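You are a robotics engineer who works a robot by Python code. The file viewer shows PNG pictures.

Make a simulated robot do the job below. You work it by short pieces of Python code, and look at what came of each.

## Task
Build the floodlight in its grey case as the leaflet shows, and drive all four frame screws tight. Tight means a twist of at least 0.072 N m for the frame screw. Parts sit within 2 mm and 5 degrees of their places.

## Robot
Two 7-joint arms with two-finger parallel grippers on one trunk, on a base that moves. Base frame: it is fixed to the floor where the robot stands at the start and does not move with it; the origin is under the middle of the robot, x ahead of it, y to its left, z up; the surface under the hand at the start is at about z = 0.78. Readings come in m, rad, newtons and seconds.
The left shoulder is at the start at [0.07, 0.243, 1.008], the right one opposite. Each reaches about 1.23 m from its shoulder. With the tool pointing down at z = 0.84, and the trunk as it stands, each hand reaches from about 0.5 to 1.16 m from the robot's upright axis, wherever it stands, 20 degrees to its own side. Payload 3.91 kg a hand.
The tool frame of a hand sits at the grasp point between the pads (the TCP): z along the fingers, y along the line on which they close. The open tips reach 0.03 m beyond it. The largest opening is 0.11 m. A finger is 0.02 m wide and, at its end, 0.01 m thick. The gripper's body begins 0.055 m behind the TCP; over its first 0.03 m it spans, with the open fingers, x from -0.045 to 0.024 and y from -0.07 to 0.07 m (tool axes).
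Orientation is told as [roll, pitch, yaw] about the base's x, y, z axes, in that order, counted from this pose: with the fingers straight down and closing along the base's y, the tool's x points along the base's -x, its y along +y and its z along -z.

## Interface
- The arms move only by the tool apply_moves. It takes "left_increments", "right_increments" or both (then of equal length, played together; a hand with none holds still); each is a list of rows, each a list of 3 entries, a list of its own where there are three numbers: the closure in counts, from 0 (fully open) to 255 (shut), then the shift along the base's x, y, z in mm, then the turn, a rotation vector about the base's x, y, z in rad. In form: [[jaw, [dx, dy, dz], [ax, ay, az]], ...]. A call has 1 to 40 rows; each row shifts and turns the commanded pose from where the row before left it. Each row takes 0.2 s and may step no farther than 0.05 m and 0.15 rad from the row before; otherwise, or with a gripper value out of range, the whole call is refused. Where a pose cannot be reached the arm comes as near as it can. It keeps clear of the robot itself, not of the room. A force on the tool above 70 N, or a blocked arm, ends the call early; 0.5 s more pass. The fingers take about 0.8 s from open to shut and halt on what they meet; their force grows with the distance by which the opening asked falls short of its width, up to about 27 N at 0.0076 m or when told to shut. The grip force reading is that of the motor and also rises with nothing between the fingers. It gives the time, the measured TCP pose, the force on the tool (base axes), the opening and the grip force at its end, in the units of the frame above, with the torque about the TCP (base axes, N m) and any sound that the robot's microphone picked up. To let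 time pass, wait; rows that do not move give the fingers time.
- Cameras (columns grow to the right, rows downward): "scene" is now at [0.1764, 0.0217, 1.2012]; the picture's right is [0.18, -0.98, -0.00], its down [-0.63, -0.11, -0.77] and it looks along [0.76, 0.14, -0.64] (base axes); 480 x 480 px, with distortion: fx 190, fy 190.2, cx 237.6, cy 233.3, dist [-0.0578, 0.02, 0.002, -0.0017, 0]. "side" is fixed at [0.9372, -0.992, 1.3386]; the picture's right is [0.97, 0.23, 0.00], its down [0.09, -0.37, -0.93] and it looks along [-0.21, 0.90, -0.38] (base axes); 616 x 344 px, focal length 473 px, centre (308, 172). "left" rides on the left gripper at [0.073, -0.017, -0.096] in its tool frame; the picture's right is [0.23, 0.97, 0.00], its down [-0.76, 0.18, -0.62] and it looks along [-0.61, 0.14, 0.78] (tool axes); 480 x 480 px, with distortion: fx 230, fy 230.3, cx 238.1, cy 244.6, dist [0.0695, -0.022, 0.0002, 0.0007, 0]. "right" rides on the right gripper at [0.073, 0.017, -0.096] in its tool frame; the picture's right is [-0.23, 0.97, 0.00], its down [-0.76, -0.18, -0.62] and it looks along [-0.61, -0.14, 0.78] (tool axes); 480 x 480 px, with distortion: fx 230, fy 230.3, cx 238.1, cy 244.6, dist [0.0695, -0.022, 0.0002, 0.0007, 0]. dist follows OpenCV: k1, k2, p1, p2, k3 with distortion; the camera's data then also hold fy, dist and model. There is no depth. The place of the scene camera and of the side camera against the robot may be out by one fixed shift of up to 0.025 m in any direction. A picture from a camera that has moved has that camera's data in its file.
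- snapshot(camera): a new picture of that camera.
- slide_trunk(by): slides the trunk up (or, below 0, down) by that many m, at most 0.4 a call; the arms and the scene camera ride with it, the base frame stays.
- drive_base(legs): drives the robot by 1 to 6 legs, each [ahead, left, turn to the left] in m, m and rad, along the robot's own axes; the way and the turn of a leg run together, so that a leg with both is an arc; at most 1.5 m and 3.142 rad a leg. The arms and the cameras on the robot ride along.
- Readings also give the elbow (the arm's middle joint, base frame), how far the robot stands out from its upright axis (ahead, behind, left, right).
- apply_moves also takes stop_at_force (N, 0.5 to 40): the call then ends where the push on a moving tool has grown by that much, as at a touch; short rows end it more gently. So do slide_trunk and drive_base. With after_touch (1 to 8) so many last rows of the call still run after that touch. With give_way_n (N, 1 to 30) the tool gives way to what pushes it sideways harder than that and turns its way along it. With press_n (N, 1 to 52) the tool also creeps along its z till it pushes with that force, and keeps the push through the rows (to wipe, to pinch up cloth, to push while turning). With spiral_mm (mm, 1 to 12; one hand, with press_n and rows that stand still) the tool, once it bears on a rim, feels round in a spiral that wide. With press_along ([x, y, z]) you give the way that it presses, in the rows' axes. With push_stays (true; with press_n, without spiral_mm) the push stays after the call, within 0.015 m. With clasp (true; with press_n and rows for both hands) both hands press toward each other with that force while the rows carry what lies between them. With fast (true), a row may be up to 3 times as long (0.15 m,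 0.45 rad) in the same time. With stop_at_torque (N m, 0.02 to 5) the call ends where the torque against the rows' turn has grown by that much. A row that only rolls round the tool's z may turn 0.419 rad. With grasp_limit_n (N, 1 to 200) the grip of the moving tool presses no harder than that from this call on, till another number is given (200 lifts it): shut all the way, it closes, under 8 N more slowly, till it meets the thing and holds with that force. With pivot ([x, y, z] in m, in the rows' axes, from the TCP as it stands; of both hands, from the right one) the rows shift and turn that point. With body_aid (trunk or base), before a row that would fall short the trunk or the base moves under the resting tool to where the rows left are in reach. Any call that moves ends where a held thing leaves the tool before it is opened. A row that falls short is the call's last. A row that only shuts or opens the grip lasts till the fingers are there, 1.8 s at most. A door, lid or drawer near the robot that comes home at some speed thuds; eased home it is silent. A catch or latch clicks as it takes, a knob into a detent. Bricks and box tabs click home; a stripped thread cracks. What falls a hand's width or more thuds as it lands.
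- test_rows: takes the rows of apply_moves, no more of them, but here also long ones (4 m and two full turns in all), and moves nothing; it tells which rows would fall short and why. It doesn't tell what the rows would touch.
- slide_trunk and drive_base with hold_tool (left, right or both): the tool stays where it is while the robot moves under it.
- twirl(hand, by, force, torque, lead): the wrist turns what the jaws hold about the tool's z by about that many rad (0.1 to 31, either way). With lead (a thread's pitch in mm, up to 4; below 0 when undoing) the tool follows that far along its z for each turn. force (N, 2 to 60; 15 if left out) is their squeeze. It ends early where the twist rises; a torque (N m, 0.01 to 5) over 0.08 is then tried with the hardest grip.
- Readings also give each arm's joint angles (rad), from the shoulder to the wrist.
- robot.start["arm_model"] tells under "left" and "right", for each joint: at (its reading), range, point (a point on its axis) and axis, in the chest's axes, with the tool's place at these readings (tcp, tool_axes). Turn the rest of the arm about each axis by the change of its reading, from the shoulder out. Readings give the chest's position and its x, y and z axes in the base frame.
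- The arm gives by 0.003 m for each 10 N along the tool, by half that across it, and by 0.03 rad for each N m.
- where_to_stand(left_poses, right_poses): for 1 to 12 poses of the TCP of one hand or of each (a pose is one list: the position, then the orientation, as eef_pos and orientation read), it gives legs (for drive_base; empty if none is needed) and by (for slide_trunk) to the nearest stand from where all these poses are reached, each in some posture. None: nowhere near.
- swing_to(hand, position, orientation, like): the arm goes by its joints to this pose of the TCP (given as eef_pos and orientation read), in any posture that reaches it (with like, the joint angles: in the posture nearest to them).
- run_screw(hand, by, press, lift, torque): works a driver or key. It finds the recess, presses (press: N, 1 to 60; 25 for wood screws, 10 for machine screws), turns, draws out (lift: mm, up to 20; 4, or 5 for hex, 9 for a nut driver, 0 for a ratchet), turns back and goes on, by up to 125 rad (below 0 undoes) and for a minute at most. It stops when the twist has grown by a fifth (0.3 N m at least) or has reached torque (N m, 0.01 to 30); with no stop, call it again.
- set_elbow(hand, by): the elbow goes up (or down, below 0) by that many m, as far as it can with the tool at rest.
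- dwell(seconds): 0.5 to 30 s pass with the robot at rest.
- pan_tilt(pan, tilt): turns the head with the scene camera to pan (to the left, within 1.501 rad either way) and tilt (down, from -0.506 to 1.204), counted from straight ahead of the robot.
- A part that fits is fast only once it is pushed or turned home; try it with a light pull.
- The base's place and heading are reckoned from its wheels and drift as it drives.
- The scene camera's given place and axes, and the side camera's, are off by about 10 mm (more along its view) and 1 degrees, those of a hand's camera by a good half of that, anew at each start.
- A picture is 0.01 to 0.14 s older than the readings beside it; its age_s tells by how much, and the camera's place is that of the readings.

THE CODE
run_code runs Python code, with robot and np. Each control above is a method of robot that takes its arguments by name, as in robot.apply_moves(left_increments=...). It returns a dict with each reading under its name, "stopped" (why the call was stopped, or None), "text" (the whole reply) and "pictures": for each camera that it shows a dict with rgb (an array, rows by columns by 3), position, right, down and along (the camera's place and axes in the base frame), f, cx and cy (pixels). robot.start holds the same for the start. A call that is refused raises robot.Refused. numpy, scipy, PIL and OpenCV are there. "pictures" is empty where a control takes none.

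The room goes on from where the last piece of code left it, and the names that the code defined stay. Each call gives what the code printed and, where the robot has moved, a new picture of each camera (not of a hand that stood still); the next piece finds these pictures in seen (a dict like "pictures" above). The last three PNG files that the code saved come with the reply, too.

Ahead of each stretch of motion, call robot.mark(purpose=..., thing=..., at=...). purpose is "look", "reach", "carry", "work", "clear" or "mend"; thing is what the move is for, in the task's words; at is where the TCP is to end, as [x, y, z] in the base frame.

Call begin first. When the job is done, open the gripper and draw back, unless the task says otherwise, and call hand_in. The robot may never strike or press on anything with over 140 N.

Request:
begin()

```text
The code runs in /workdir/runs/start0.
time: 0.0
left_eef_pos: [0.7939, 0.2965, 1.1225]
left_orientation: [-0.001, 0.002, 0.001]
left_ft_force: [0.1, 0.5, -0.5]
left_ft_torque: [0.0, -0.01, 0.01]
left_width: 0.11
left_grasp_force: 0.0
left_joint angles: [1.773, 0.808, -1.262, 1.599, 1.731, -2.014, 0.848]
left_elbow: [0.4593, 0.6093, 1.1009]
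right_eef_pos: [0.6167, -0.1746, 1.0761]
right_orientation: [-0.002, 0.002, 0.001]
right_ft_force: [-0.5, -0.3, 0.5]
right_ft_torque: [0.02, -0.03, -0.01]
right_width: 0.11
right_grasp_force: 0.1
right_joint angles: [1.634, 0.789, -1.084, 2.058, -1.271, 2.011, -1.796]
right_elbow: [0.4726, -0.605, 1.0526]
trunk travel left (down, up): [-0.453, 0.487]
robot x, y, heading: [0.002, -0.0016, -0.0]
stands out: [0.861, 0.27, 0.703, 0.695]
chest position: [0.0099, 0.0008, 1.0069]
chest axes: [[1.0, 0.0, -0.0098], [0.0, 1.0, -0.0004], [0.0098, 0.0004, 1.0]]
head pan, tilt: [0.182, 0.684]
at 0 s; pictures: scene, right, left, side
```

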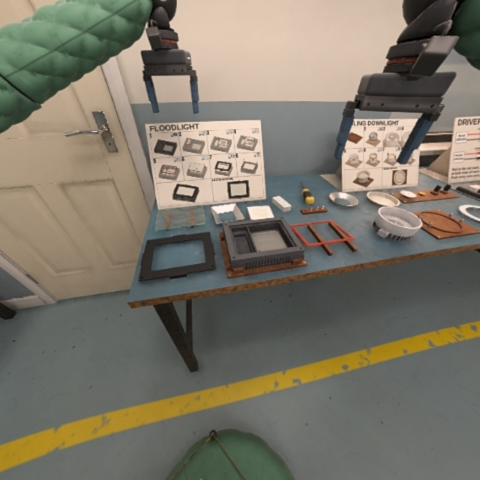

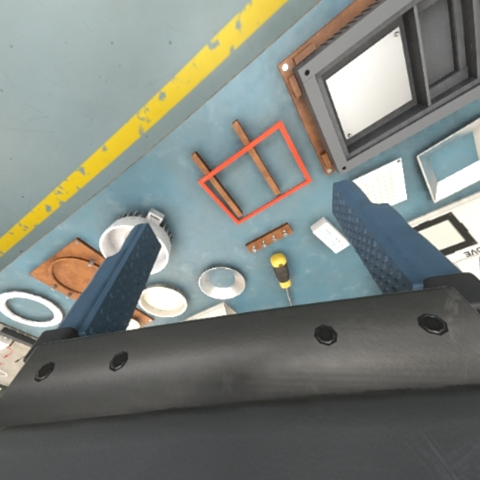

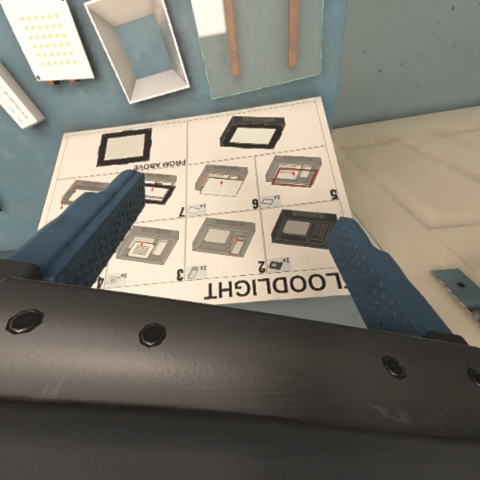

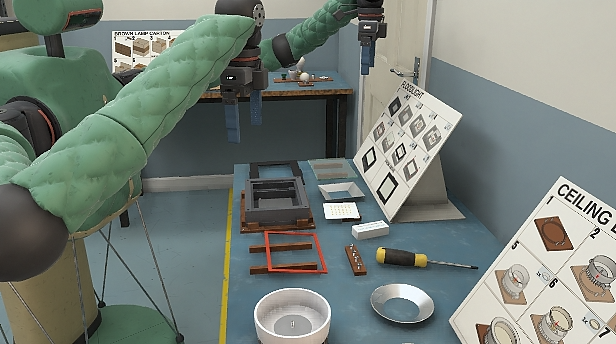

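```python
from PIL import Image
import cv2
print(robot.start.keys())
P=robot.start['pictures']
for k,v in P.items():
    print(k,{a:(b if a!='rgb' else b.shape) for a,b in v.items()})
def crop(p,box,scale,name,rot=0):
    im=Image.fromarray(p['rgb'] if isinstance(p,dict) else p).crop(box)
    im=im.resize((int(im.width*scale),int(im.height*scale)),Image.LANCZOS)
    if rot: im=im.rotate(rot,expand=True)
    im.save(name)
crop(P['scene'],(130,110,290,290),6,'a.png')
crop(P['left'],(30,80,370,320),3.5,'b.png',180)
crop(P['side'],(220,70,500,300),4,'c.png')
print(robot.start['arm_model'])
```

```text
dict_keys(['stopped', 'text', 'time', 'left_eef_pos', 'left_orientation', 'left_ft_force', 'left_ft_torque', 'left_width', 'left_grasp_force', 'left_joint angles', 'left_elbow', 'right_eef_pos', 'right_orientation', 'right_ft_force', 'right_ft_torque', 'right_width', 'right_grasp_force', 'right_joint angles', 'right_elbow', 'trunk travel left (down, up)', 'robot x, y, heading', 'stands out', 'chest position', 'chest axes', 'head pan, tilt', 'pictures', 'arm_model'])
scene {'position': array([0.1764, 0.0217, 1.2012]), 'right': array([ 0.1813, -0.9834, -0.0013]), 'down': array([-0.629 , -0.1149, -0.7689]), 'along': array([ 0.756 ,  0.1402, -0.6394]), 'f': 190.0, 'cx': 237.6, 'cy': 233.3, 'fy': 190.2, 'dist': array([-0.0578,  0.02  ,  0.002 , -0.0017,  0.    ]), 'model': 'radial', 'age_s': 0.109, 'rgb': (480, 480, 3)}
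right {'position': array([ 0.5453, -0.1599,  1.1741]), 'right': array([ 0.2285,  0.9735, -0.0013]), 'down': array([ 0.7628, -0.1782,  0.6217]), 'along': array([ 0.6049, -0.1431, -0.7833]), 'f': 230.0, 'cx': 238.1, 'cy': 244.6, 'fy': 230.3, 'dist': array([ 0.0695, -0.022 ,  0.0002,  0.0007,  0.    ]), 'model': 'radial', 'age_s': 0.134, 'rgb': (480, 480, 3)}
left {'position': array([0.7206, 0.2803, 1.218 ]), 'right': array([-0.2277,  0.9737,  0.0017]), 'down': array([0.7623, 0.1772, 0.6224]), 'along': array([ 0.6058,  0.143 , -0.7827]), 'f': 230.0, 'cx': 238.1, 'cy': 244.6, 'fy': 230.3, 'dist': array([ 0.0695, -0.022 ,  0.0002,  0.0007,  0.    ]), 'model': 'radial', 'age_s': 0.105, 'rgb': (480, 480, 3)}
side {'position': array([ 0.9372, -0.992 ,  1.3386]), 'right': array([0.9729, 0.2312, 0.    ]), 'down': array([ 0.0874, -0.3678, -0.9258]), 'along': array([-0.214 ,  0.9007, -0.378 ]), 'f': 472.6, 'cx': 308.0, 'cy': 172.0, 'age_s': 0.122, 'rgb': (344, 616, 3)}
{'left': {'at': [1.77395, 0.80721, -1.26117, 1.59785, 1.73189, -2.01359, 0.8484], 'range': [[-1.15192, 2.96706], [-0.40143, 2.56563], [-2.56563, 2.56563], [0.03491, 2.51327], [-2.86234, 2.86234], [-2.00713, 2.00713], [-3.00197, 3.00197]], 'point': [[0.0602, 0.1554, 0.0014], [0.0602, 0.2421, 0.0014], [0.1698, 0.3592, 0.0252], [0.4482, 0.6082, 0.0971], [0.5681, 0.5261, 0.1731], [0.7682, 0.2959, 0.3221], [0.7692, 0.2959, 0.2671]], 'axis': [[0.0, -1.0, -0.0004], [-0.2114, -0.0004, 0.9774], [-0.6759, -0.7223, -0.1465], [0.4165, -0.2103, -0.8845], [-0.5895, 0.6781, -0.4389], [-0.7499, -0.6614, -0.0146], [-0.0186, -0.0009, 0.9998]], 'slides': [False, False, False, False, False, False, False], 'tcp': [0.7717, 0.296, 0.1321], 'tool_axes': [[-0.9998, -0.0002, -0.0186], [-0.0002, 1.0, 0.0009], [0.0186, 0.0009, -0.9998]]}, 'right':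 {'at': [1.63363, 0.78837, -1.08333, 2.05722, -1.27008, 2.01097, -1.79507], 'range': [[-1.15192, 2.96706], [-0.40143, 2.56563], [-2.56563, 2.56563], [0.03491, 2.51327], [-2.86234, 2.86234], [-2.00713, 2.00713], [-3.00197, 3.00197]], 'point': [[0.0602, -0.1563, 0.0013], [0.0602, -0.2429, 0.0012], [0.1742, -0.358, 0.0095], [0.4624, -0.6034, 0.0478], [0.5266, -0.475, 0.127], [0.5924, -0.1756, 0.2728], [0.5934, -0.1756, 0.2178]], 'axis': [[0.0, -1.0, -0.0004], [0.0726, 0.0004, -0.9974], [0.7032, -0.7092, 0.0508], [-0.3954, -0.3306, 0.8569], [0.1937, 0.882, 0.4297], [-0.9747, 0.2229, -0.018], [0.0185, 0.0, -0.9998]], 'slides': [False, False, False, False, False, False, False], 'tcp': [0.5959, -0.1756, 0.0829], 'tool_axes': [[-0.9998, 0.0005, -0.0185], [0.0005, 1.0, 0.0], [0.0185, 0.0, -0.9998]]}}
at 0 s; pictures: a.png, b.png, c.png
```

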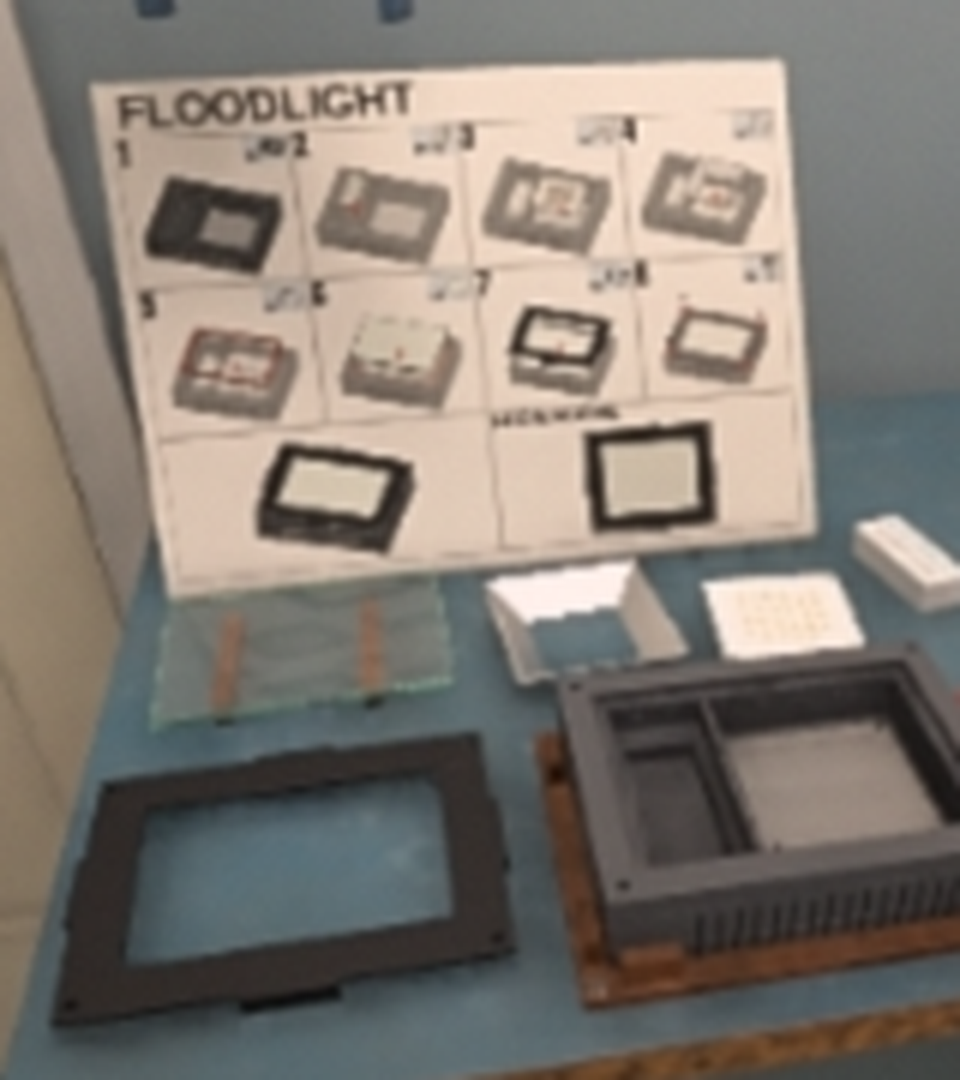

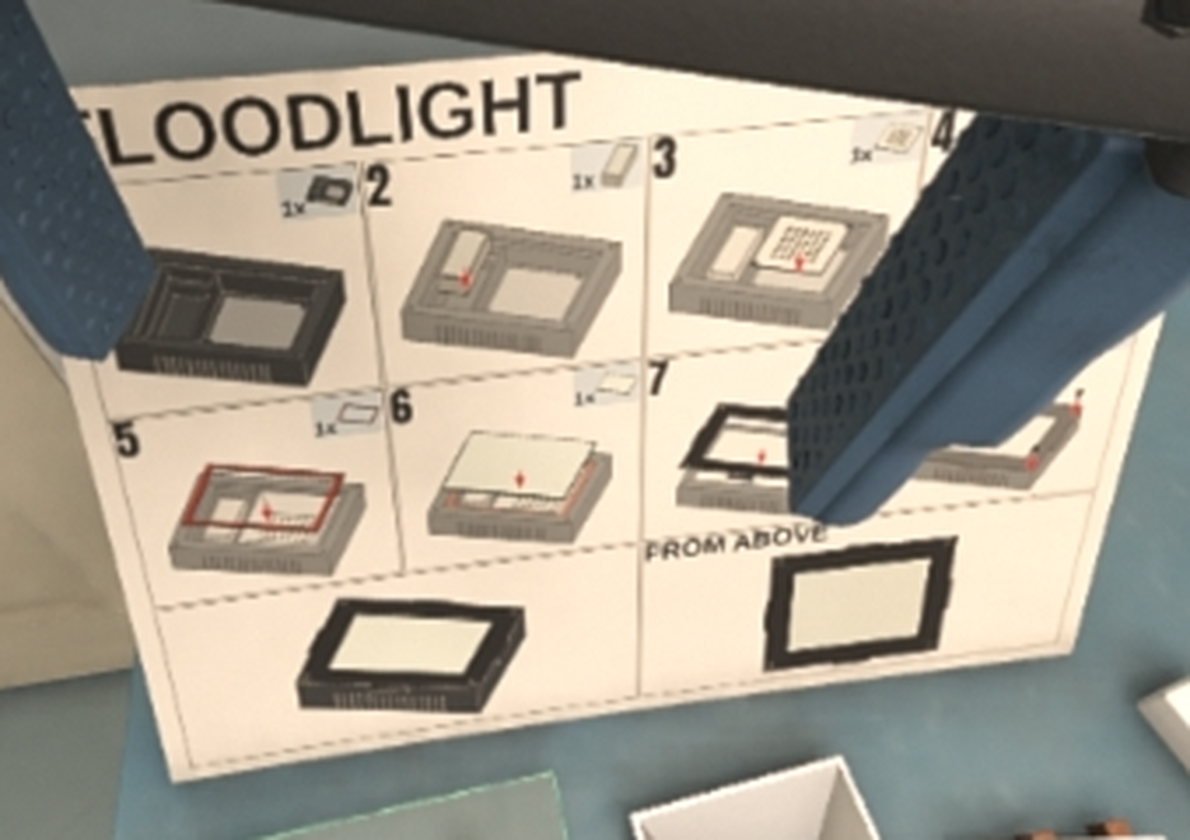

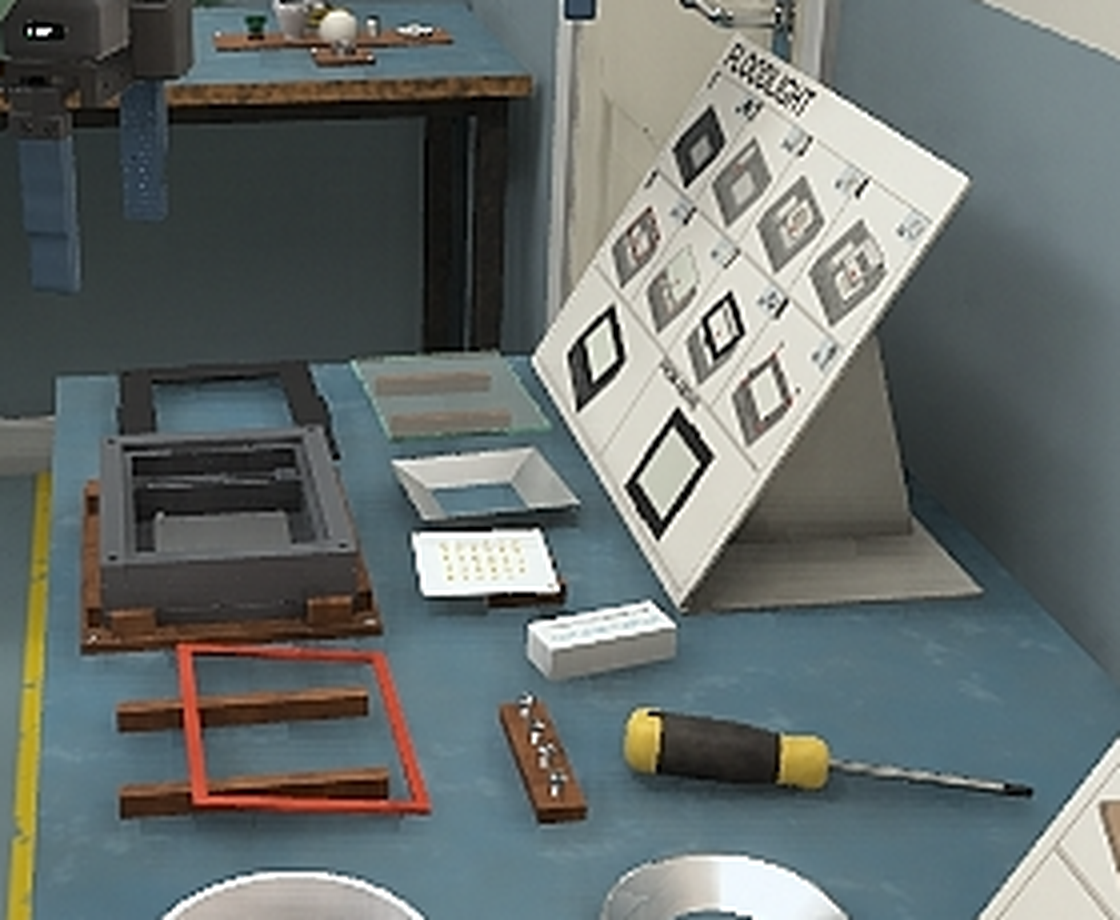

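```python
from scipy.spatial.transform import Rotation as Rot
def Kof(p): return np.array([[p['f'],0,p['cx']],[0,p.get('fy',p['f']),p['cy']],[0,0,1.]])
def Dof(p): return np.array(p.get('dist',np.zeros(5)),float)
def Rof(p): return np.array([p['right'],p['down'],p['along']]).T
def ray(p,uv):
    n=cv2.undistortPointsIter(np.array([[uv]],float),Kof(p),Dof(p),None,None,(3,100,1e-9))[0,0]
    d=Rof(p)@np.array([n[0],n[1],1.]); return np.array(p['position']),d/np.linalg.norm(d)
def onz(p,uv,z):
    o,d=ray(p,uv); return o+d*(z-o[2])/d[2]
def proj(p,X):
    X=np.atleast_2d(np.array(X,float)); c=(X-p['position'])@Rof(p)
    uv,_=cv2.projectPoints(c,np.zeros(3),np.zeros(3),Kof(p),Dof(p)); return uv[:,0]
def tri(*obs):
    A=np.zeros((3,3));b=np.zeros(3);rs=[ray(p,uv) for p,uv in obs]
    for o,d in rs:
        M=np.eye(3)-np.outer(d,d);A+=M;b+=M@o
    X=np.linalg.solve(A,b)
    return X,[np.linalg.norm(np.cross(X-o,d)) for o,d in rs]
from PIL import ImageDraw
def zoom(p,box,scale,name,step=10,pts=None):
    im=Image.fromarray(p['rgb']).crop(box)
    im=im.resize((int(im.width*scale),int(im.height*scale)),Image.BICUBIC)
    d=ImageDraw.Draw(im)
    for u in range((box[0]//step+1)*step,box[2],step):
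        x=(u-box[0]+.5)*scale; d.line([x,0,x,8],fill=(255,255,0)); d.text((x-8,9),str(u),fill=(255,255,0))
    for v in range((box[1]//step+1)*step,box[3],step):
        y=(v-box[1]+.5)*scale; d.line([0,y,8,y],fill=(255,255,0)); d.text((10,y-5),str(v),fill=(255,255,0))
    if pts is not None:
        for u,v in pts:
            x=(u-box[0]+.5)*scale;y=(v-box[1]+.5)*scale; d.line([x-4,y,x+4,y],fill=(0,255,0)); d.line([x,y-4,x,y+4],fill=(0,255,0))
    im.save(name)
def ortho(p,xr,yr,z,name=None,res=0.0004,step=0.02,polys=()):
    # top-down view: up = +x, left = +y
    xs=np.arange(xr[1],xr[0],-res); ys=np.arange(yr[1],yr[0],-res)
    X,Y=np.meshgrid(xs,ys,indexing='ij')
    pts=np.stack([X.ravel(),Y.ravel(),np.full(X.size,z)],1)
    c=(pts-p['position'])@Rof(p); x=c[:,0]/c[:,2]; y=c[:,1]/c[:,2]
    k=Dof(p); r2=x*x+y*y; rad=1+k[0]*r2+k[1]*r2*r2
    xd=x*rad+2*k[2]*x*y+k[3]*(r2+2*x*x); yd=y*rad+k[2]*(r2+2*y*y)+2*k[3]*x*y
    K=Kof(p); u=K[0,0]*xd+K[0,2]; v=K[1,1]*yd+K[1,2]
    bad=(c[:,2]<=0)|(r2>3.2); u[bad]=-10
    out=cv2.remap(p['rgb'],u.reshape(X.shape).astype('f4'),v.reshape(X.shape).astype('f4'),cv2.INTER_CUBIC)
    im=Image.fromarray(out); d=ImageDraw.Draw(im)
    for xv in np.arange(np.ceil(xr[0]/step)*step,xr[1],step):
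        r=(xr[1]-xv)/res; d.line([0,r,8,r],fill=(255,255,0)); d.text((10,r-5),'%.0f'%(xv*1000),fill=(255,255,0))
        for yv in np.arange(np.ceil(yr[0]/step)*step,yr[1],step):
            cc=(yr[1]-yv)/res; d.point([cc,r],fill=(255,255,0))
    for yv in np.arange(np.ceil(yr[0]/step)*step,yr[1],step):
        cc=(yr[1]-yv)/res; d.line([cc,0,cc,8],fill=(255,255,0)); d.text((cc-8,9),'%.0f'%(yv*1000),fill=(255,255,0))
    for pl in polys:
        q=[((yr[1]-a[1])/res,(xr[1]-a[0])/res) for a in pl]
        if len(q)==1: 
            d.line([q[0][0]-4,q[0][1],q[0][0]+4,q[0][1]],fill=(0,255,0)); d.line([q[0][0],q[0][1]-4,q[0][0],q[0][1]+4],fill=(0,255,0))
        else: d.line(q+[q[0]],fill=(0,255,0))
    if name: im.save(name)
    return out
np.set_printoptions(precision=4,suppress=True,linewidth=150)
P0=P
zoom(P['right'],(180,0,480,320),3.5,'a.png',20)
zoom(P['left'],(0,0,340,140),3.5,'b.png',20)
zoom(P['scene'],(280,100,480,270),5,'c.png',20)
```

```text
at 0 s; pictures: a.png, b.png, c.png
```

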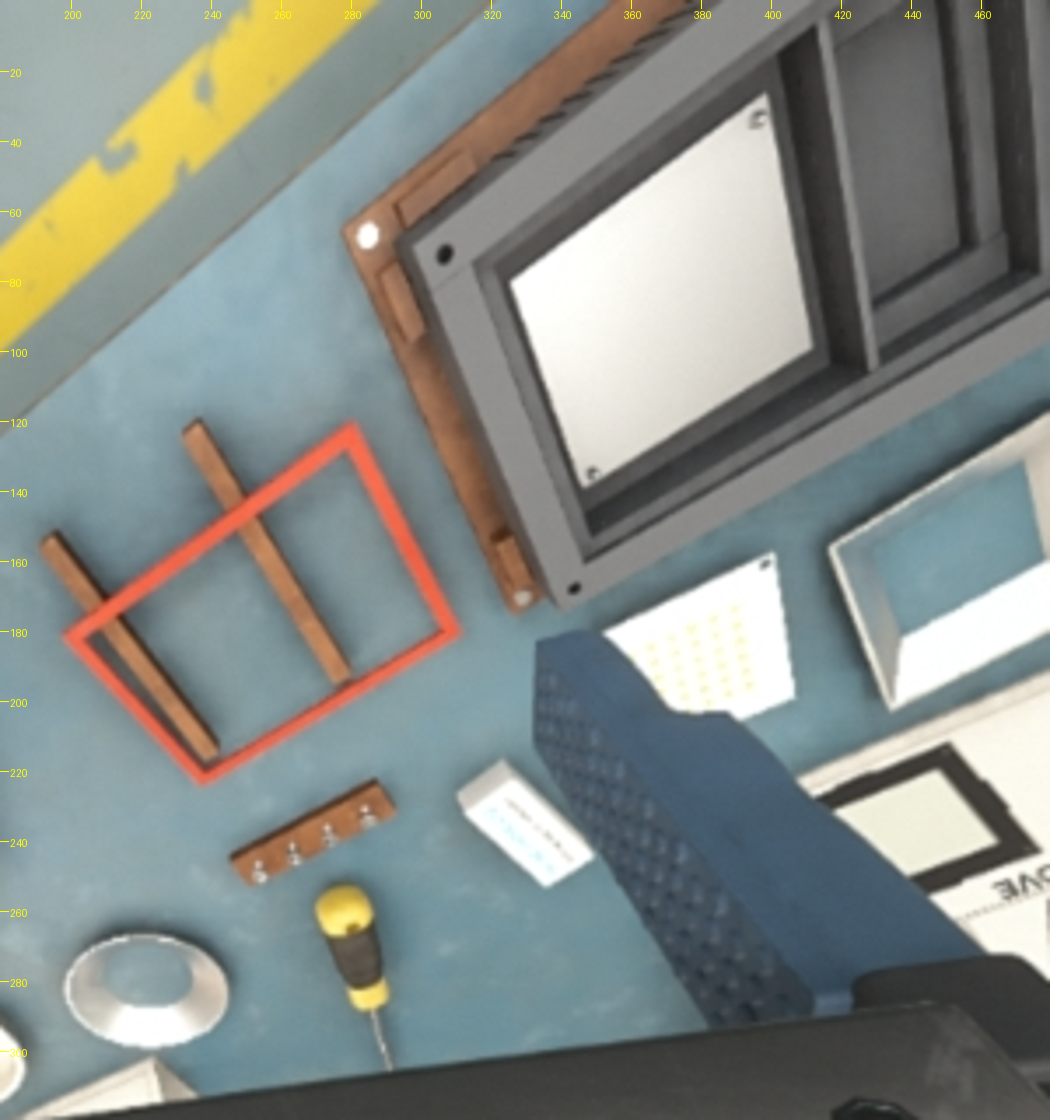

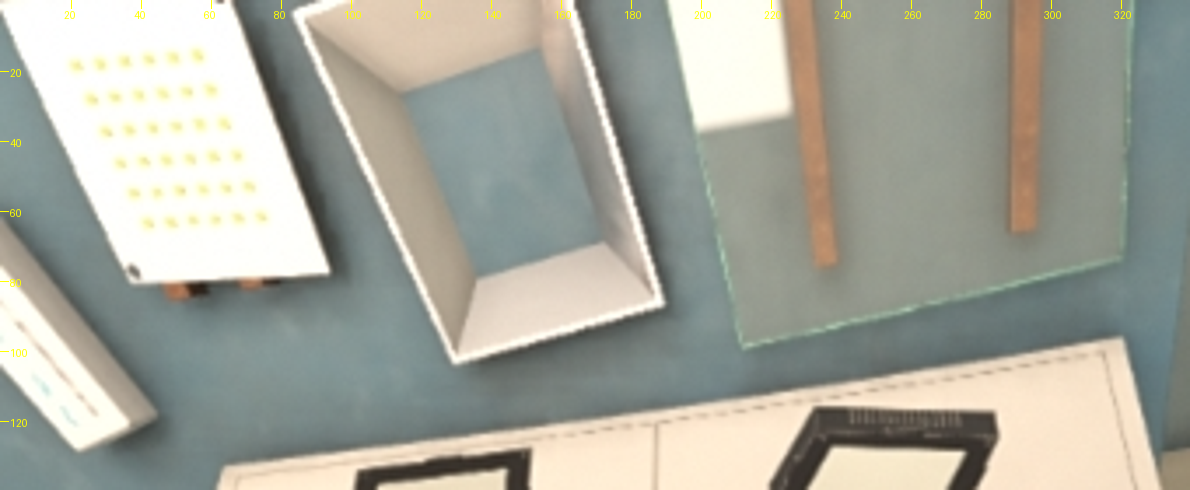

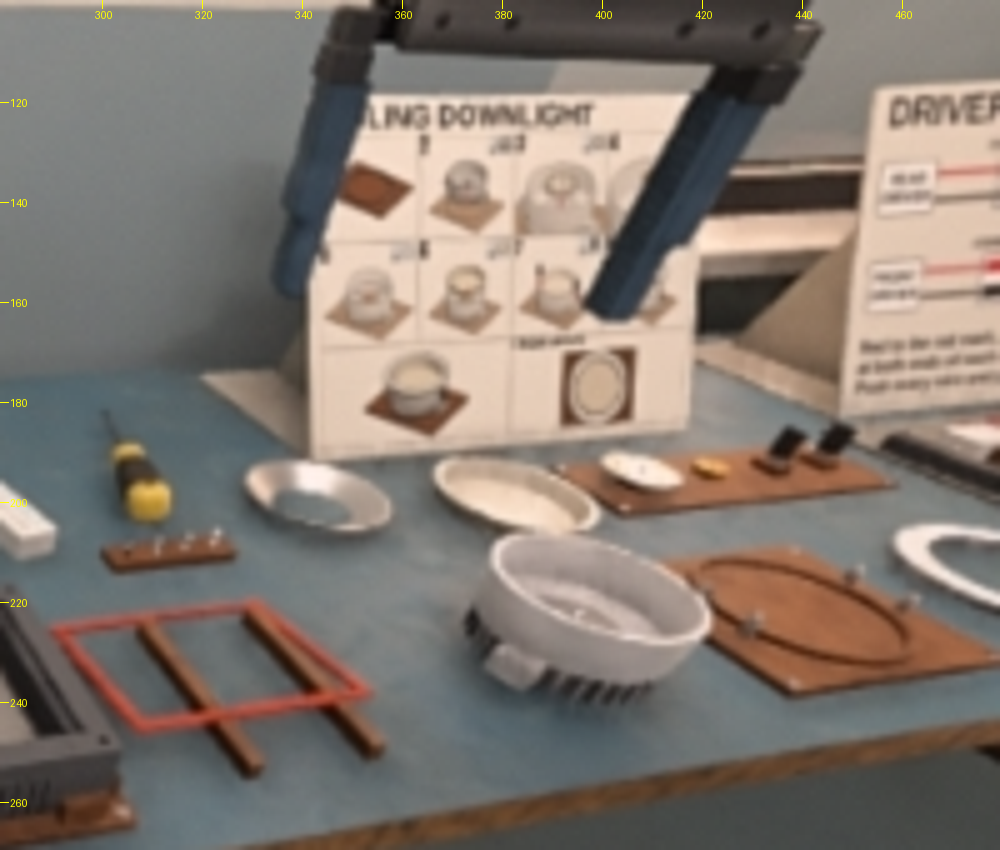

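```python
ortho(P['scene'],(0.45,1.0),(-0.3,0.5),0.79,'a.png',res=0.0007,step=0.05)
ortho(P['right'],(0.45,1.0),(-0.3,0.5),0.79,'b.png',res=0.0007,step=0.05)
ortho(P['left'],(0.45,1.0),(-0.3,0.5),0.79,'c.png',res=0.0007,step=0.05);
```

```text
at 0 s; pictures: a.png, b.png, c.png
```

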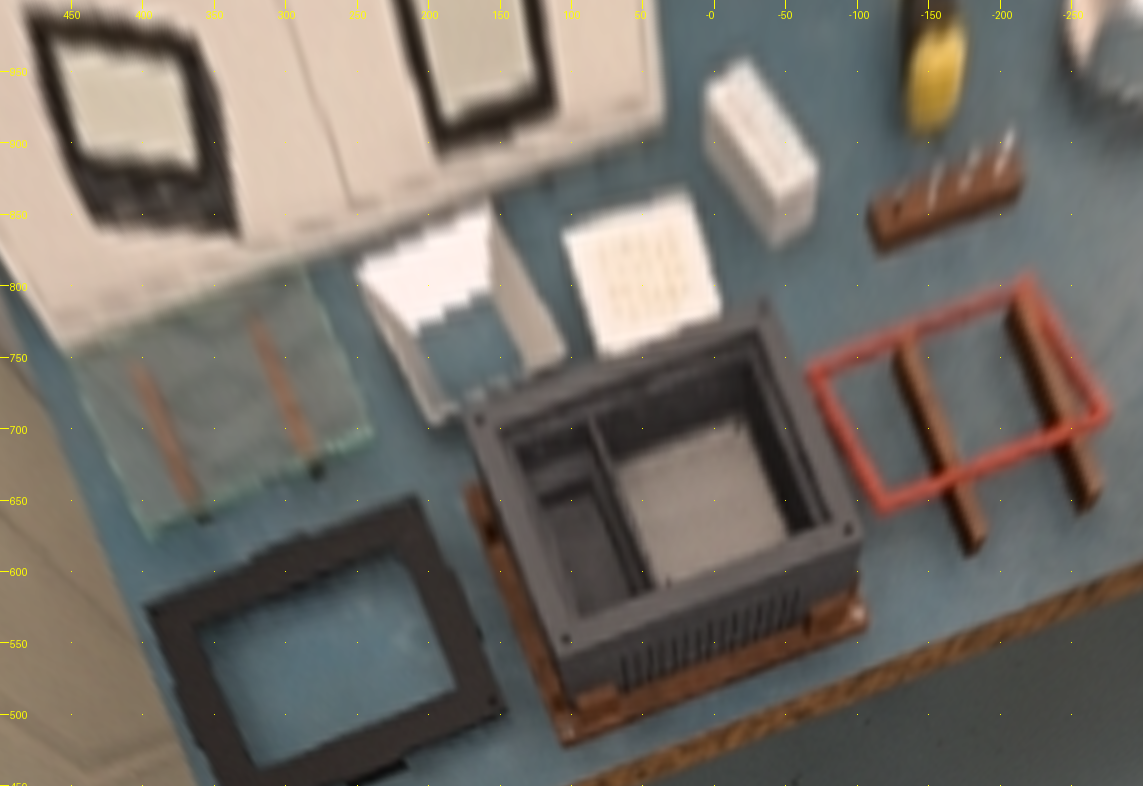

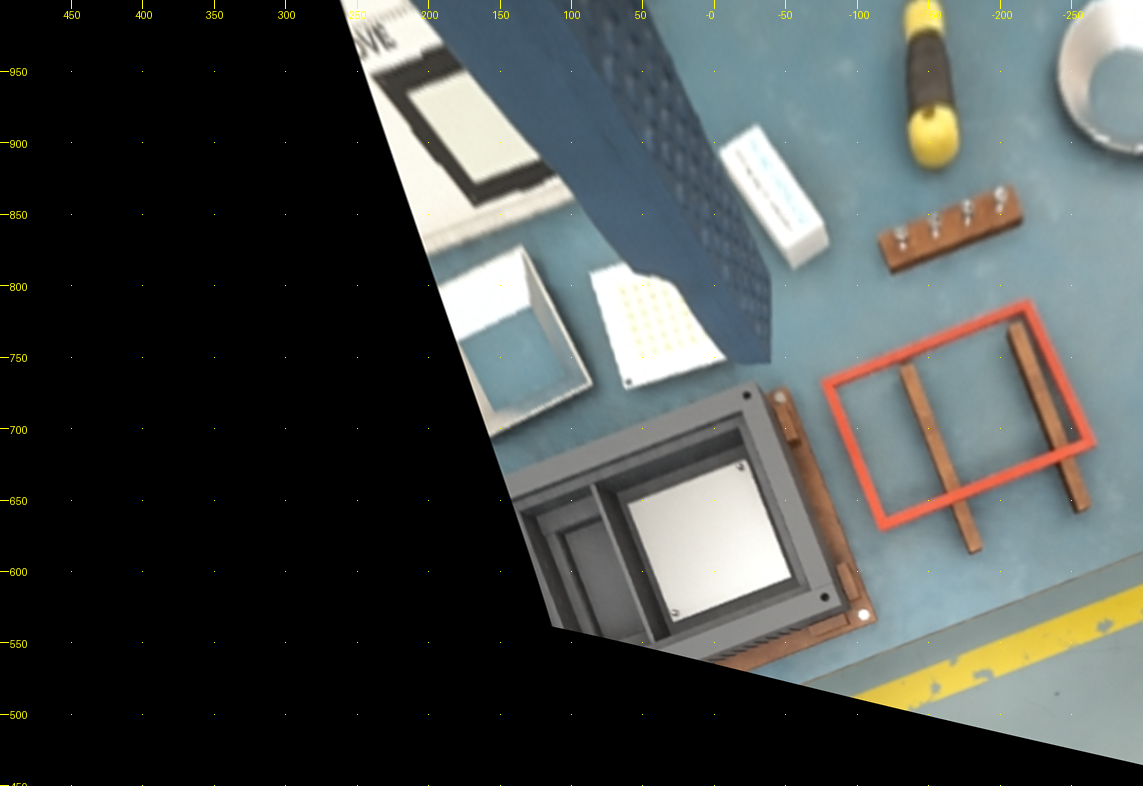

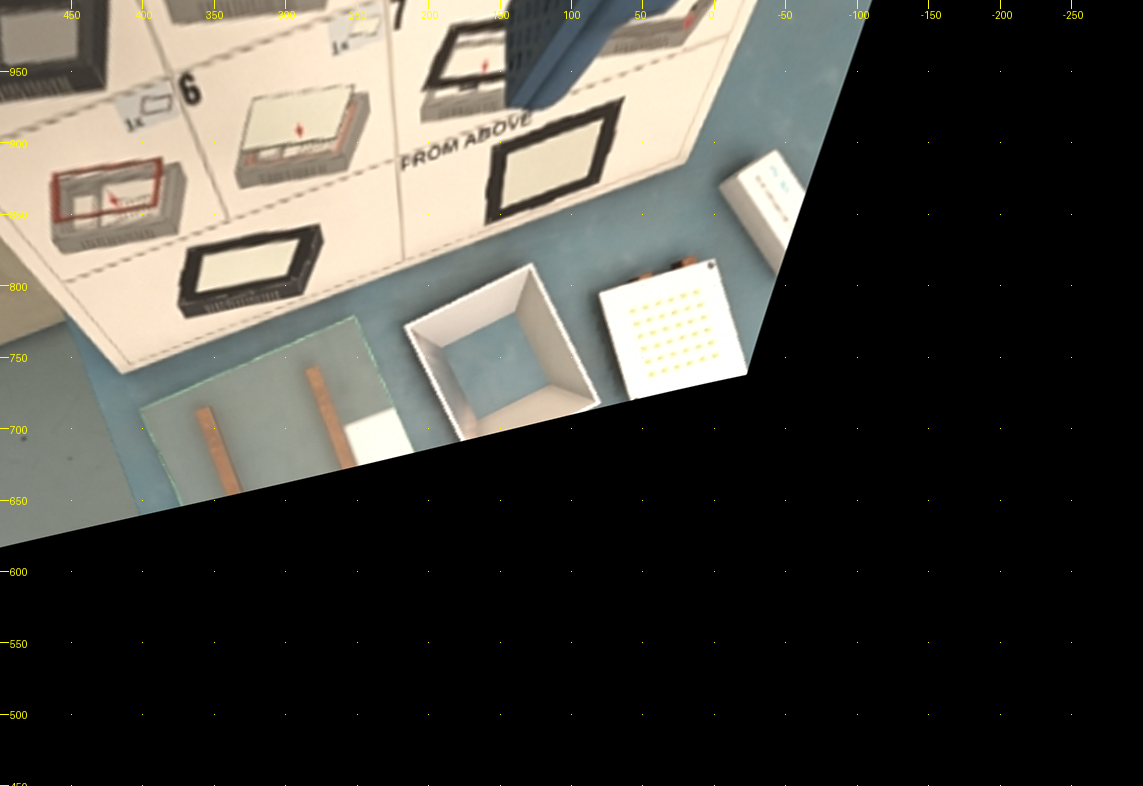

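```python
def multi(cam,n=6):
    ps=[robot.snapshot(camera=cam)['pictures'][cam] for i in range(n)]
    p=dict(ps[-1]); a=np.array([q['rgb'] for q in ps],float)
    p['rgb']=np.clip(a.mean(0)+.5,0,255).astype('u1'); p['std']=a.std(0).mean(); return p
r=robot.snapshot(camera='scene'); print(r.keys()); print(r['text'])
S0={c:multi(c,4) for c in ['scene','side','left','right']}
for c in S0: print(c,S0[c]['std'],S0[c]['position'])
zoom(S0['scene'],(130,180,370,295),5.5,'a.png',10)
zoom(S0['side'],(230,150,400,290),7,'b.png',10)
zoom(S0['right'],(270,0,480,210),5.5,'c.png',10)
```

```text
dict_keys(['stopped', 'text', 'taken', 'pictures'])
taken
scene 0.6025428754978425 [0.1764 0.0217 1.2012]
side 0.599522072378607 [ 0.9372 -0.992   1.3386]
left 3.4275455660153864 [0.7206 0.2803 1.218 ]
right 4.465515734563861 [ 0.5453 -0.1599  1.1741]
at 0 s; pictures: a.png, b.png, c.png
```

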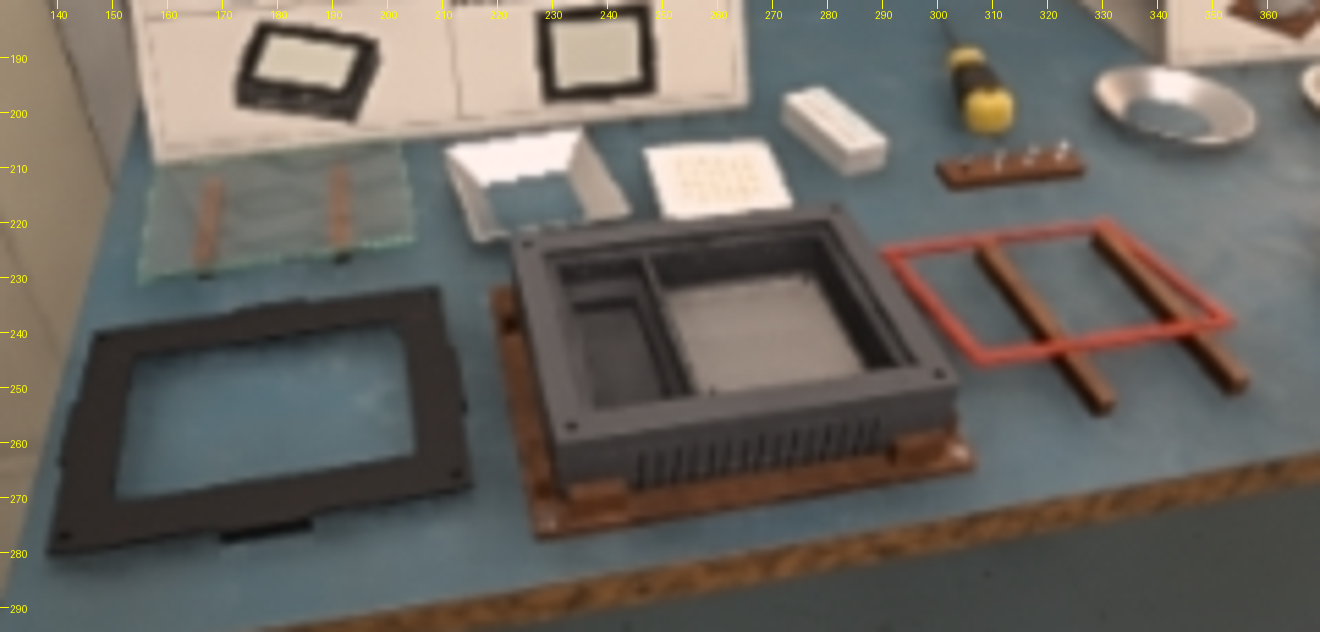

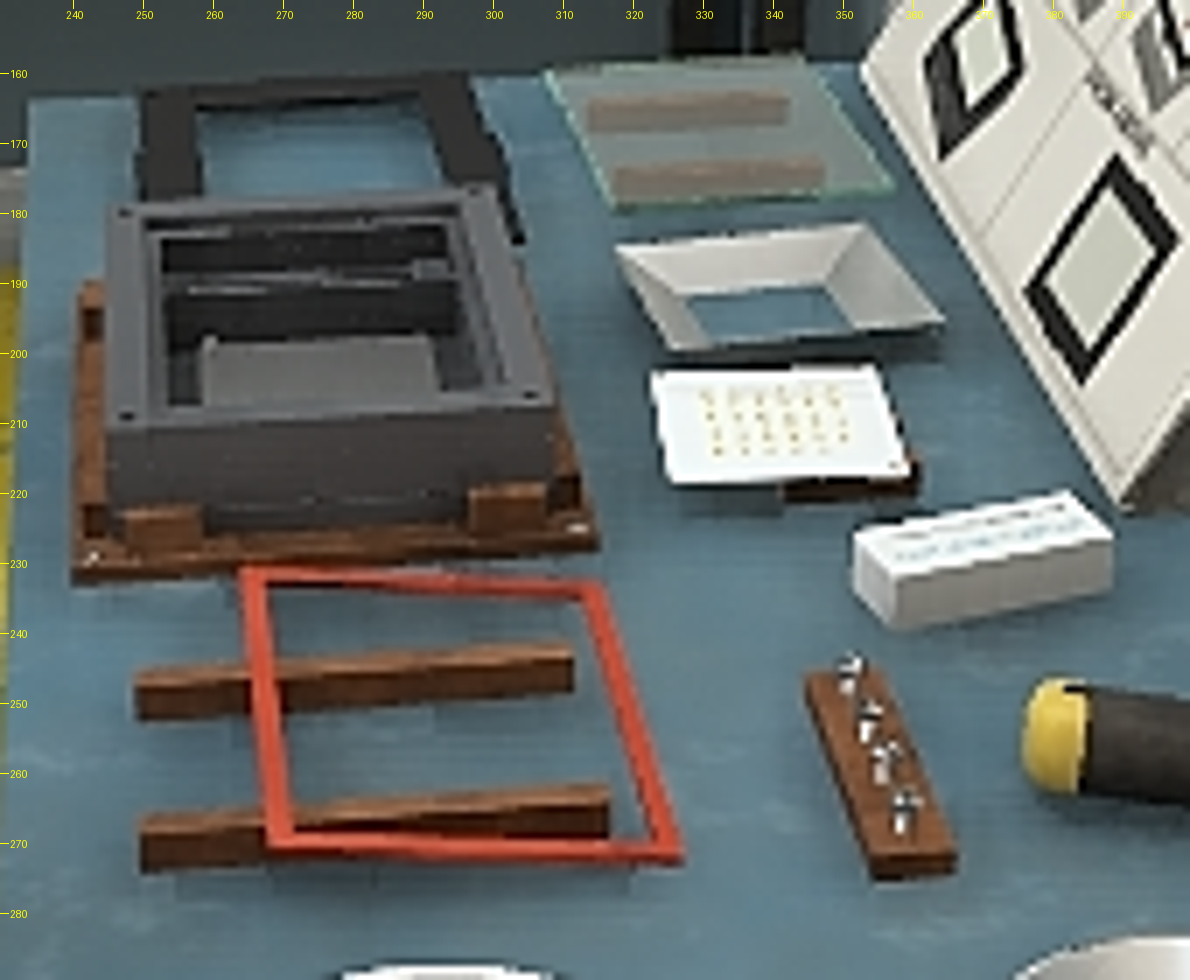

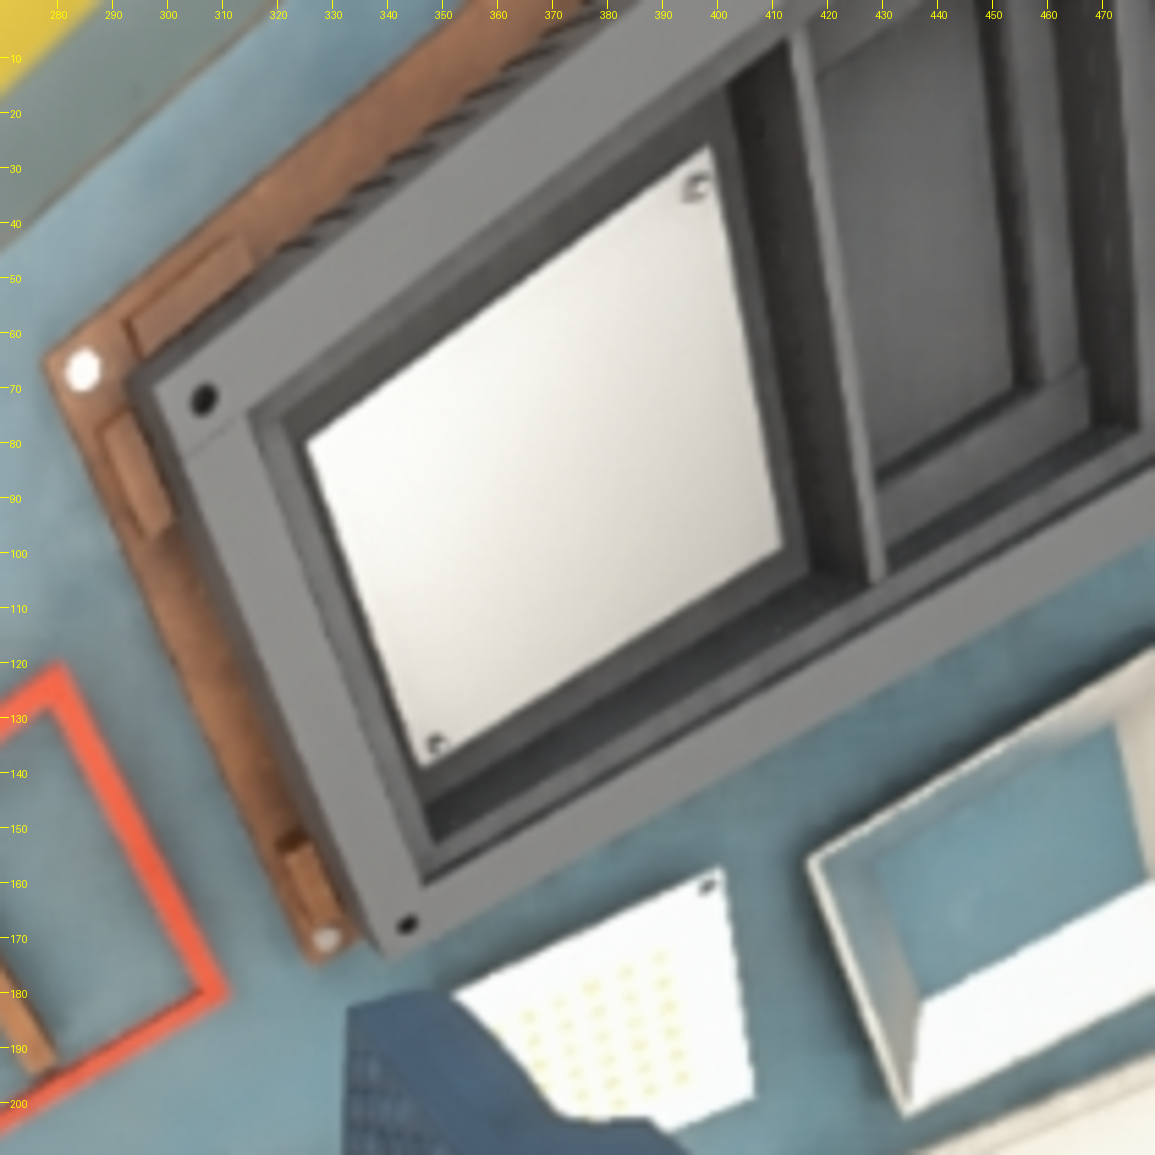

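```python
from scipy.optimize import least_squares
PICS={}; OBS={}
def addpic(name,cam,p): PICS[name]=(cam,p)
def addobs(name,x0,y0,s,d):
    for k,(X,Y) in d.items(): OBS[(name,k)]=np.array([x0+X/s-.5,y0+Y/s-.5])
for c in S0: addpic(c+'0',c,S0[c])
addobs('scene0',130,180,5.5,dict(hNL=(571,426),hNR=(939,373),hFL=(527,244),hFR=(835,210),jNR=(961,452),gFL=(881,251),gFR=(1112,220),gNR=(1234,320),gNL=(978,362),
  bFL=(643,146),bFR=(764,139),rFL=(445,148),rFR=(582,128),rNR=(632,212),rNL=(474,241),dFL=(783,95),dFR=(821,87),dNR=(886,139),dNL=(846,150),
  glNL=(139,279),glNR=(415,237),glFR=(402,142),fFL=(92,332),fFR=(440,286)))
addobs('side0',230,150,7,dict(hNL=(126,213),hNR=(127,415),hFL=(477,195),hFR=(531,395),jNR=(94,557),jFR=(576,528),gNL=(241,566),gFL=(603,584),gFR=(684,859),gNR=(269,846),
  bNL=(650,372),bFL=(873,367),bFR=(912,473),bNR=(670,483),bhFR=(894,465),rNL=(615,247),rFL=(863,223),rFR=(945,321),rNR=(671,350),dNL=(853,535),dFL=(1068,491),dFR=(1113,535),dNR=(892,579),
  glNL=(543,69),glNR=(614,207),glFR=(896,187),glFL=(803,56),fFL=(468,73),s1=(851,661),s2=(868,708),s3=(886,754),s4=(905,803)))
addobs('right0',270,0,5.5,dict(hNR=(204,400),hFR=(407,925),jNR=(84,370),jFR=(327,938),gNL=(62,660),gFL=(232,996),bNL=(722,867),bhNL=(707,886),bFL=(755,1097),rNR=(807,861),rFR=(905,1117)))
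addobs('right0',180,0,3.5,dict(gNR=(62,636),gFR=(203,786),dFL=(594,855),dFR=(547,887),s1=(368,820),s2=(330,838),s3=(295,857),s4=(259,875)))
addobs('left0',0,0,3.5,dict(bFR=(131,283),bFL=(331,273),bhFR=(134,271),rNR=(294,14),rFR=(455,363),rFL=(665,304),glFR=(743,348),glFL=(1123,257),dFR=(79,451),dFL=(130,428)))
CAL={c:np.zeros(6) for c in ['scene','side','left','right']}
DP={}
def corr(p,d):
    q=dict(p);R=Rof(p); U,_,Vt=np.linalg.svd(R); R=U@Vt
    q['position']=np.array(p['position'])+R@d[:3]; R2=R@Rot.from_rotvec(d[3:]).as_matrix()
    q['right'],q['down'],q['along']=R2.T; return q
def cp(name):
    c,p=PICS[name]; return corr(p,CAL[c]+DP.get(name,np.zeros(6)))
PTS={}
def BA(extra=None,verbose=True):
    names=sorted({k for (n,k) in OBS if sum(1 for (a,b) in OBS if b==k)>=2})
    pn=sorted({n for (n,k) in OBS if k in names})
    for k in names:
        if k not in PTS: PTS[k]=tri(*[(cp(n),uv) for (n,b),uv in OBS.items() if b==k])[0]
    cams=list(CAL)
    x0=np.concatenate([CAL[c] for c in cams]+[DP.get(n,np.zeros(6)) for n in pn]+[PTS[k] for k in names])
    per={n:[k for (a,k) in OBS if a==n and k in names] for n in pn}
    def un(x):
        C={c:x[6*i:6*i+6] for i,c in enumerate(cams)}; o=24
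        D={n:x[o+6*i:o+6*i+6] for i,n in enumerate(pn)}; o+=6*len(pn)
        return C,D,{k:x[o+3*i:o+3*i+3] for i,k in enumerate(names)}
    def f(x,rep=False):
        C,D,X=un(x); r=[]
        for n in pn:
            c,p=PICS[n]; e=proj(corr(p,C[c]+D[n]),[X[k] for k in per[n]])-np.array([OBS[(n,k)] for k in per[n]])
            if rep:
                print(n,'rms %.2f'%np.sqrt((e**2).mean()),[(k,np.round(ee,1).tolist()) for k,ee in zip(per[n],e) if np.hypot(*ee)>0.9],np.round(D[n]*1000,1))
            r.append(e.ravel()/0.35)
        for c in cams: r.append(C[c]/np.array(([.012]*3+[.015]*3) if c in('scene','side') else [.004]*3+[.008]*3))
        for n in pn: r.append(D[n]/np.array([.0003]*3+[.001]*3))
        if extra: r.append(np.array(extra(X,C),float))
        return np.concatenate(r)
    s=least_squares(f,x0,loss='soft_l1',f_scale=2,x_scale=0.001)
    C,D,X=un(s.x); CAL.update(C);DP.update(D);PTS.update(X)
    if verbose:
        f(s.x,True)
        cov=np.linalg.pinv(s.jac.T@s.jac); sd=np.sqrt(np.diag(cov)); Cs,_,Xs=un(sd)
        for c in cams: print(c,np.round(C[c]*1000,1),'+-',np.round(Cs[c]*1000,1))
        for k in names: print(k,np.round(X[k]*1000,1),np.round(Xs[k]*1000,1))
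def ex(X,C):
    r=[]
    for g in (['hNL','hNR','hFL','hFR'],['bNL','bFL','bFR','bhFR','bhNL','bNR'],['rNL','rNR','rFL','rFR'],['dNL','dNR','dFL','dFR'],['glNL','glNR','glFL','glFR'],['jNR','jFR','jNL','jFL'],['s1','s2','s3','s4']):
        z=np.array([X[k][2] for k in g if k in X]); r+=list((z-z.mean())/0.0003)
    return r
BA(ex)
```

```text
left0 rms 0.16 [] [-0.   0.   0.   0.   0.  -0.1]
right0 rms 0.15 [] [ 0. -0. -0.  0.  0. -0.]
scene0 rms 0.28 [('glFR', [-0.5, -1.0])] [ 0.  0.  0. -0.  0.  0.]
side0 rms 0.21 [] [ 0.  0. -0. -0. -0. -0.]
scene [ 9.7  1.1 33.  -9.3  9.   4.2] +- [4.6 4.7 4.7 4.7 6.  4. ]
side [ 2.   8.3 -6.2 -1.9 -7.2 -2.7] +- [6.3 5.6 9.7 3.3 4.8 4. ]
left [-1.8  1.1  1.9  0.1  0.9 -5.3] +- [3.7 3.4 3.5 6.7 5.8 5.4]
right [ 1.7 -2.3 -7.1  0.3  1.2 -0.5] +- [3.4 3.4 3.7 5.4 5.2 4.5]
bFL [796.3  85.5 803.6] [3.9 3.5 5.1]
bFR [820.1   7.1 803.5] [4.  3.5 5.1]
bNL [717.5  61.2 803.6] [3.6 3.4 5.1]
bhFR [814.9   9.8 803.7] [4.  3.5 5.1]
dFL [875.4  -4.9 808.3] [4.2 3.5 5.1]
dFR [892.3 -30.2 808.2] [4.3 3.5 5.1]
dNL [809.6 -48.1 808.1] [4.  3.6 5.1]
dNR [826.5 -74.7 808.2] [4.1 3.6 5.1]
fFL [568.8 359.6 796.8] [4.  5.2 5.4]
gFL [730.  -69.4 789.3] [3.7 3.3 5.2]
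gFR [ 788.  -217.   789.8] [4.  3.9 5.2]
gNL [ 620.  -113.3  805.4] [3.5 3.3 5.1]
gNR [ 679.  -260.4  805.1] [3.7 4.  5.1]
glFL [715.5 395.7 804.7] [4.  5.4 5.3]
glFR [779.9 251.3 804.7] [4.  4.1 5.3]
glNL [606.7 349.8 804.8] [4.  5.  5.3]
glNR [671.8 206.  804.7] [3.8 4.  5.3]
hFL [635.  128.3 838.2] [3.6 3.6 4.9]
hFR [697.1 -34.9 838.2] [3.5 3.2 4.9]
hNL [510.1  80.2 838.1] [3.7 3.5 4.9]
hNR [572.2 -83.2 838.3] [3.5 3.2 4.9]
jFR [715.3 -42.6 795. ] [3.6 3.3 5.2]
jNR [ 564.1 -101.1  795. ] [3.6 3.3 5.2]
rFL [772.8 217.4 802.7] [3.9 3.9 5.1]
rFR [815.9 131.8 802.8] [4.  3.6 5.1]
rNL [679.3 171.9 802.6] [3.7 3.9 5.1]
rNR [722.   83.9 802.7] [3.7 3.4 5.1]
s1 [ 821.5 -127.5  805.7] [4.  3.6 5.1]
s2 [ 829.9 -150.4  805.5] [4.1 3.6 5.1]
s3 [ 839.  -172.7  805.4] [4.1 3.7 5.1]
s4 [ 847.9 -196.2  805.4] [4.2 3.9 5.1]
at 0 s; pictures: none, as the robot has not moved
```

```python
H=np.array([PTS[k] for k in ['hNL','hNR','hFL','hFR']]); C0=H.mean(0)
v=(H[2]+H[3]-H[0]-H[1]); yaw=np.arctan2(v[1],v[0]); print(C0,np.degrees(yaw))
def Rz(a): return Rot.from_euler('z',a).as_matrix()
def tocase(X): return (np.array(X)-C0)@Rz(yaw)*1000
def fromcase(x): return C0+np.array(x,float)/1000@Rz(yaw).T
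def incase(p):
    q=dict(p); q['position']=tocase(p['position'])/1000
    for k in('right','down','along'): q[k]=np.array(p[k])@Rz(yaw)
    return q
def z2(x0,y0,s,X,Y): return (x0+X/s-.5,y0+Y/s-.5)
R_=lambda X,Y:(cp('right0'),z2(270,0,5.5,X,Y))
S_=lambda X,Y:(cp('scene0'),z2(130,180,5.5,X,Y))
D_=lambda X,Y:(cp('side0'),z2(230,150,7,X,Y))
for n,o in dict(padFL=[R_(782,546),S_(668,288),D_(430,335)],padFR=[R_(424,768),S_(808,275)],padNL=[R_(709,143),D_(203,342)],divF=[R_(878,582),S_(646,257)],pocFL=[R_(1015,390),S_(575,305)]).items():
    X,e=tri(*o); print(n,tocase(X),np.array(e)*1000)
for n,(X,Y,z) in dict(recNR=(245,410,0),recFR=(421,889,0),outNR=(152,386,0),outFR=(389,958,0),inFR=(434,845,-7),inNR=(281,414,-7),inFL=(1140,430,-7),divN=(797,32,-7)).items():
    print(n,tocase(onz(*R_(X,Y),C0[2]+z/1000)))
ortho(incase(cp('right0')),(-.1,.1),(-.12,.12),-.007,'a.png',res=0.0002,step=0.01)
zoom(S0['scene'],(210,205,320,285),11,'b.png',10)
zoom(S0['scene'],(130,40,220,130),10,'c.png',10)
```

```text
[0.6036 0.0226 0.8382] 21.072273633143126
padFL [ 41.7193  15.2935 -23.0959] [1.5091 1.3965 1.1648]
padFR [ 42.2503 -66.0737 -25.5427] [0.2406 0.2406]
padNL [-41.8223  16.3955 -23.1388] [1.4569 1.4569]
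divF [53.0999 25.2532 -6.9991] [0.3063 0.3063]
pocFL [ 40.214   65.488  -25.4483] [1.5726 1.5726]
recNR [-60.8566 -81.0674   0.    ]
recFR [ 59.267  -81.4025   0.    ]
outNR [-75.7175 -95.4678   0.    ]
outFR [ 72.704 -94.136   0.   ]
inFR [ 53.6989 -73.858   -7.    ]
inNR [-54.4628 -73.6947  -7.    ]
inFL [53.678 74.713 -7.   ]
divN [-53.7722  25.4949  -7.    ]
at 0 s; pictures: a.png, b.png, c.png
```

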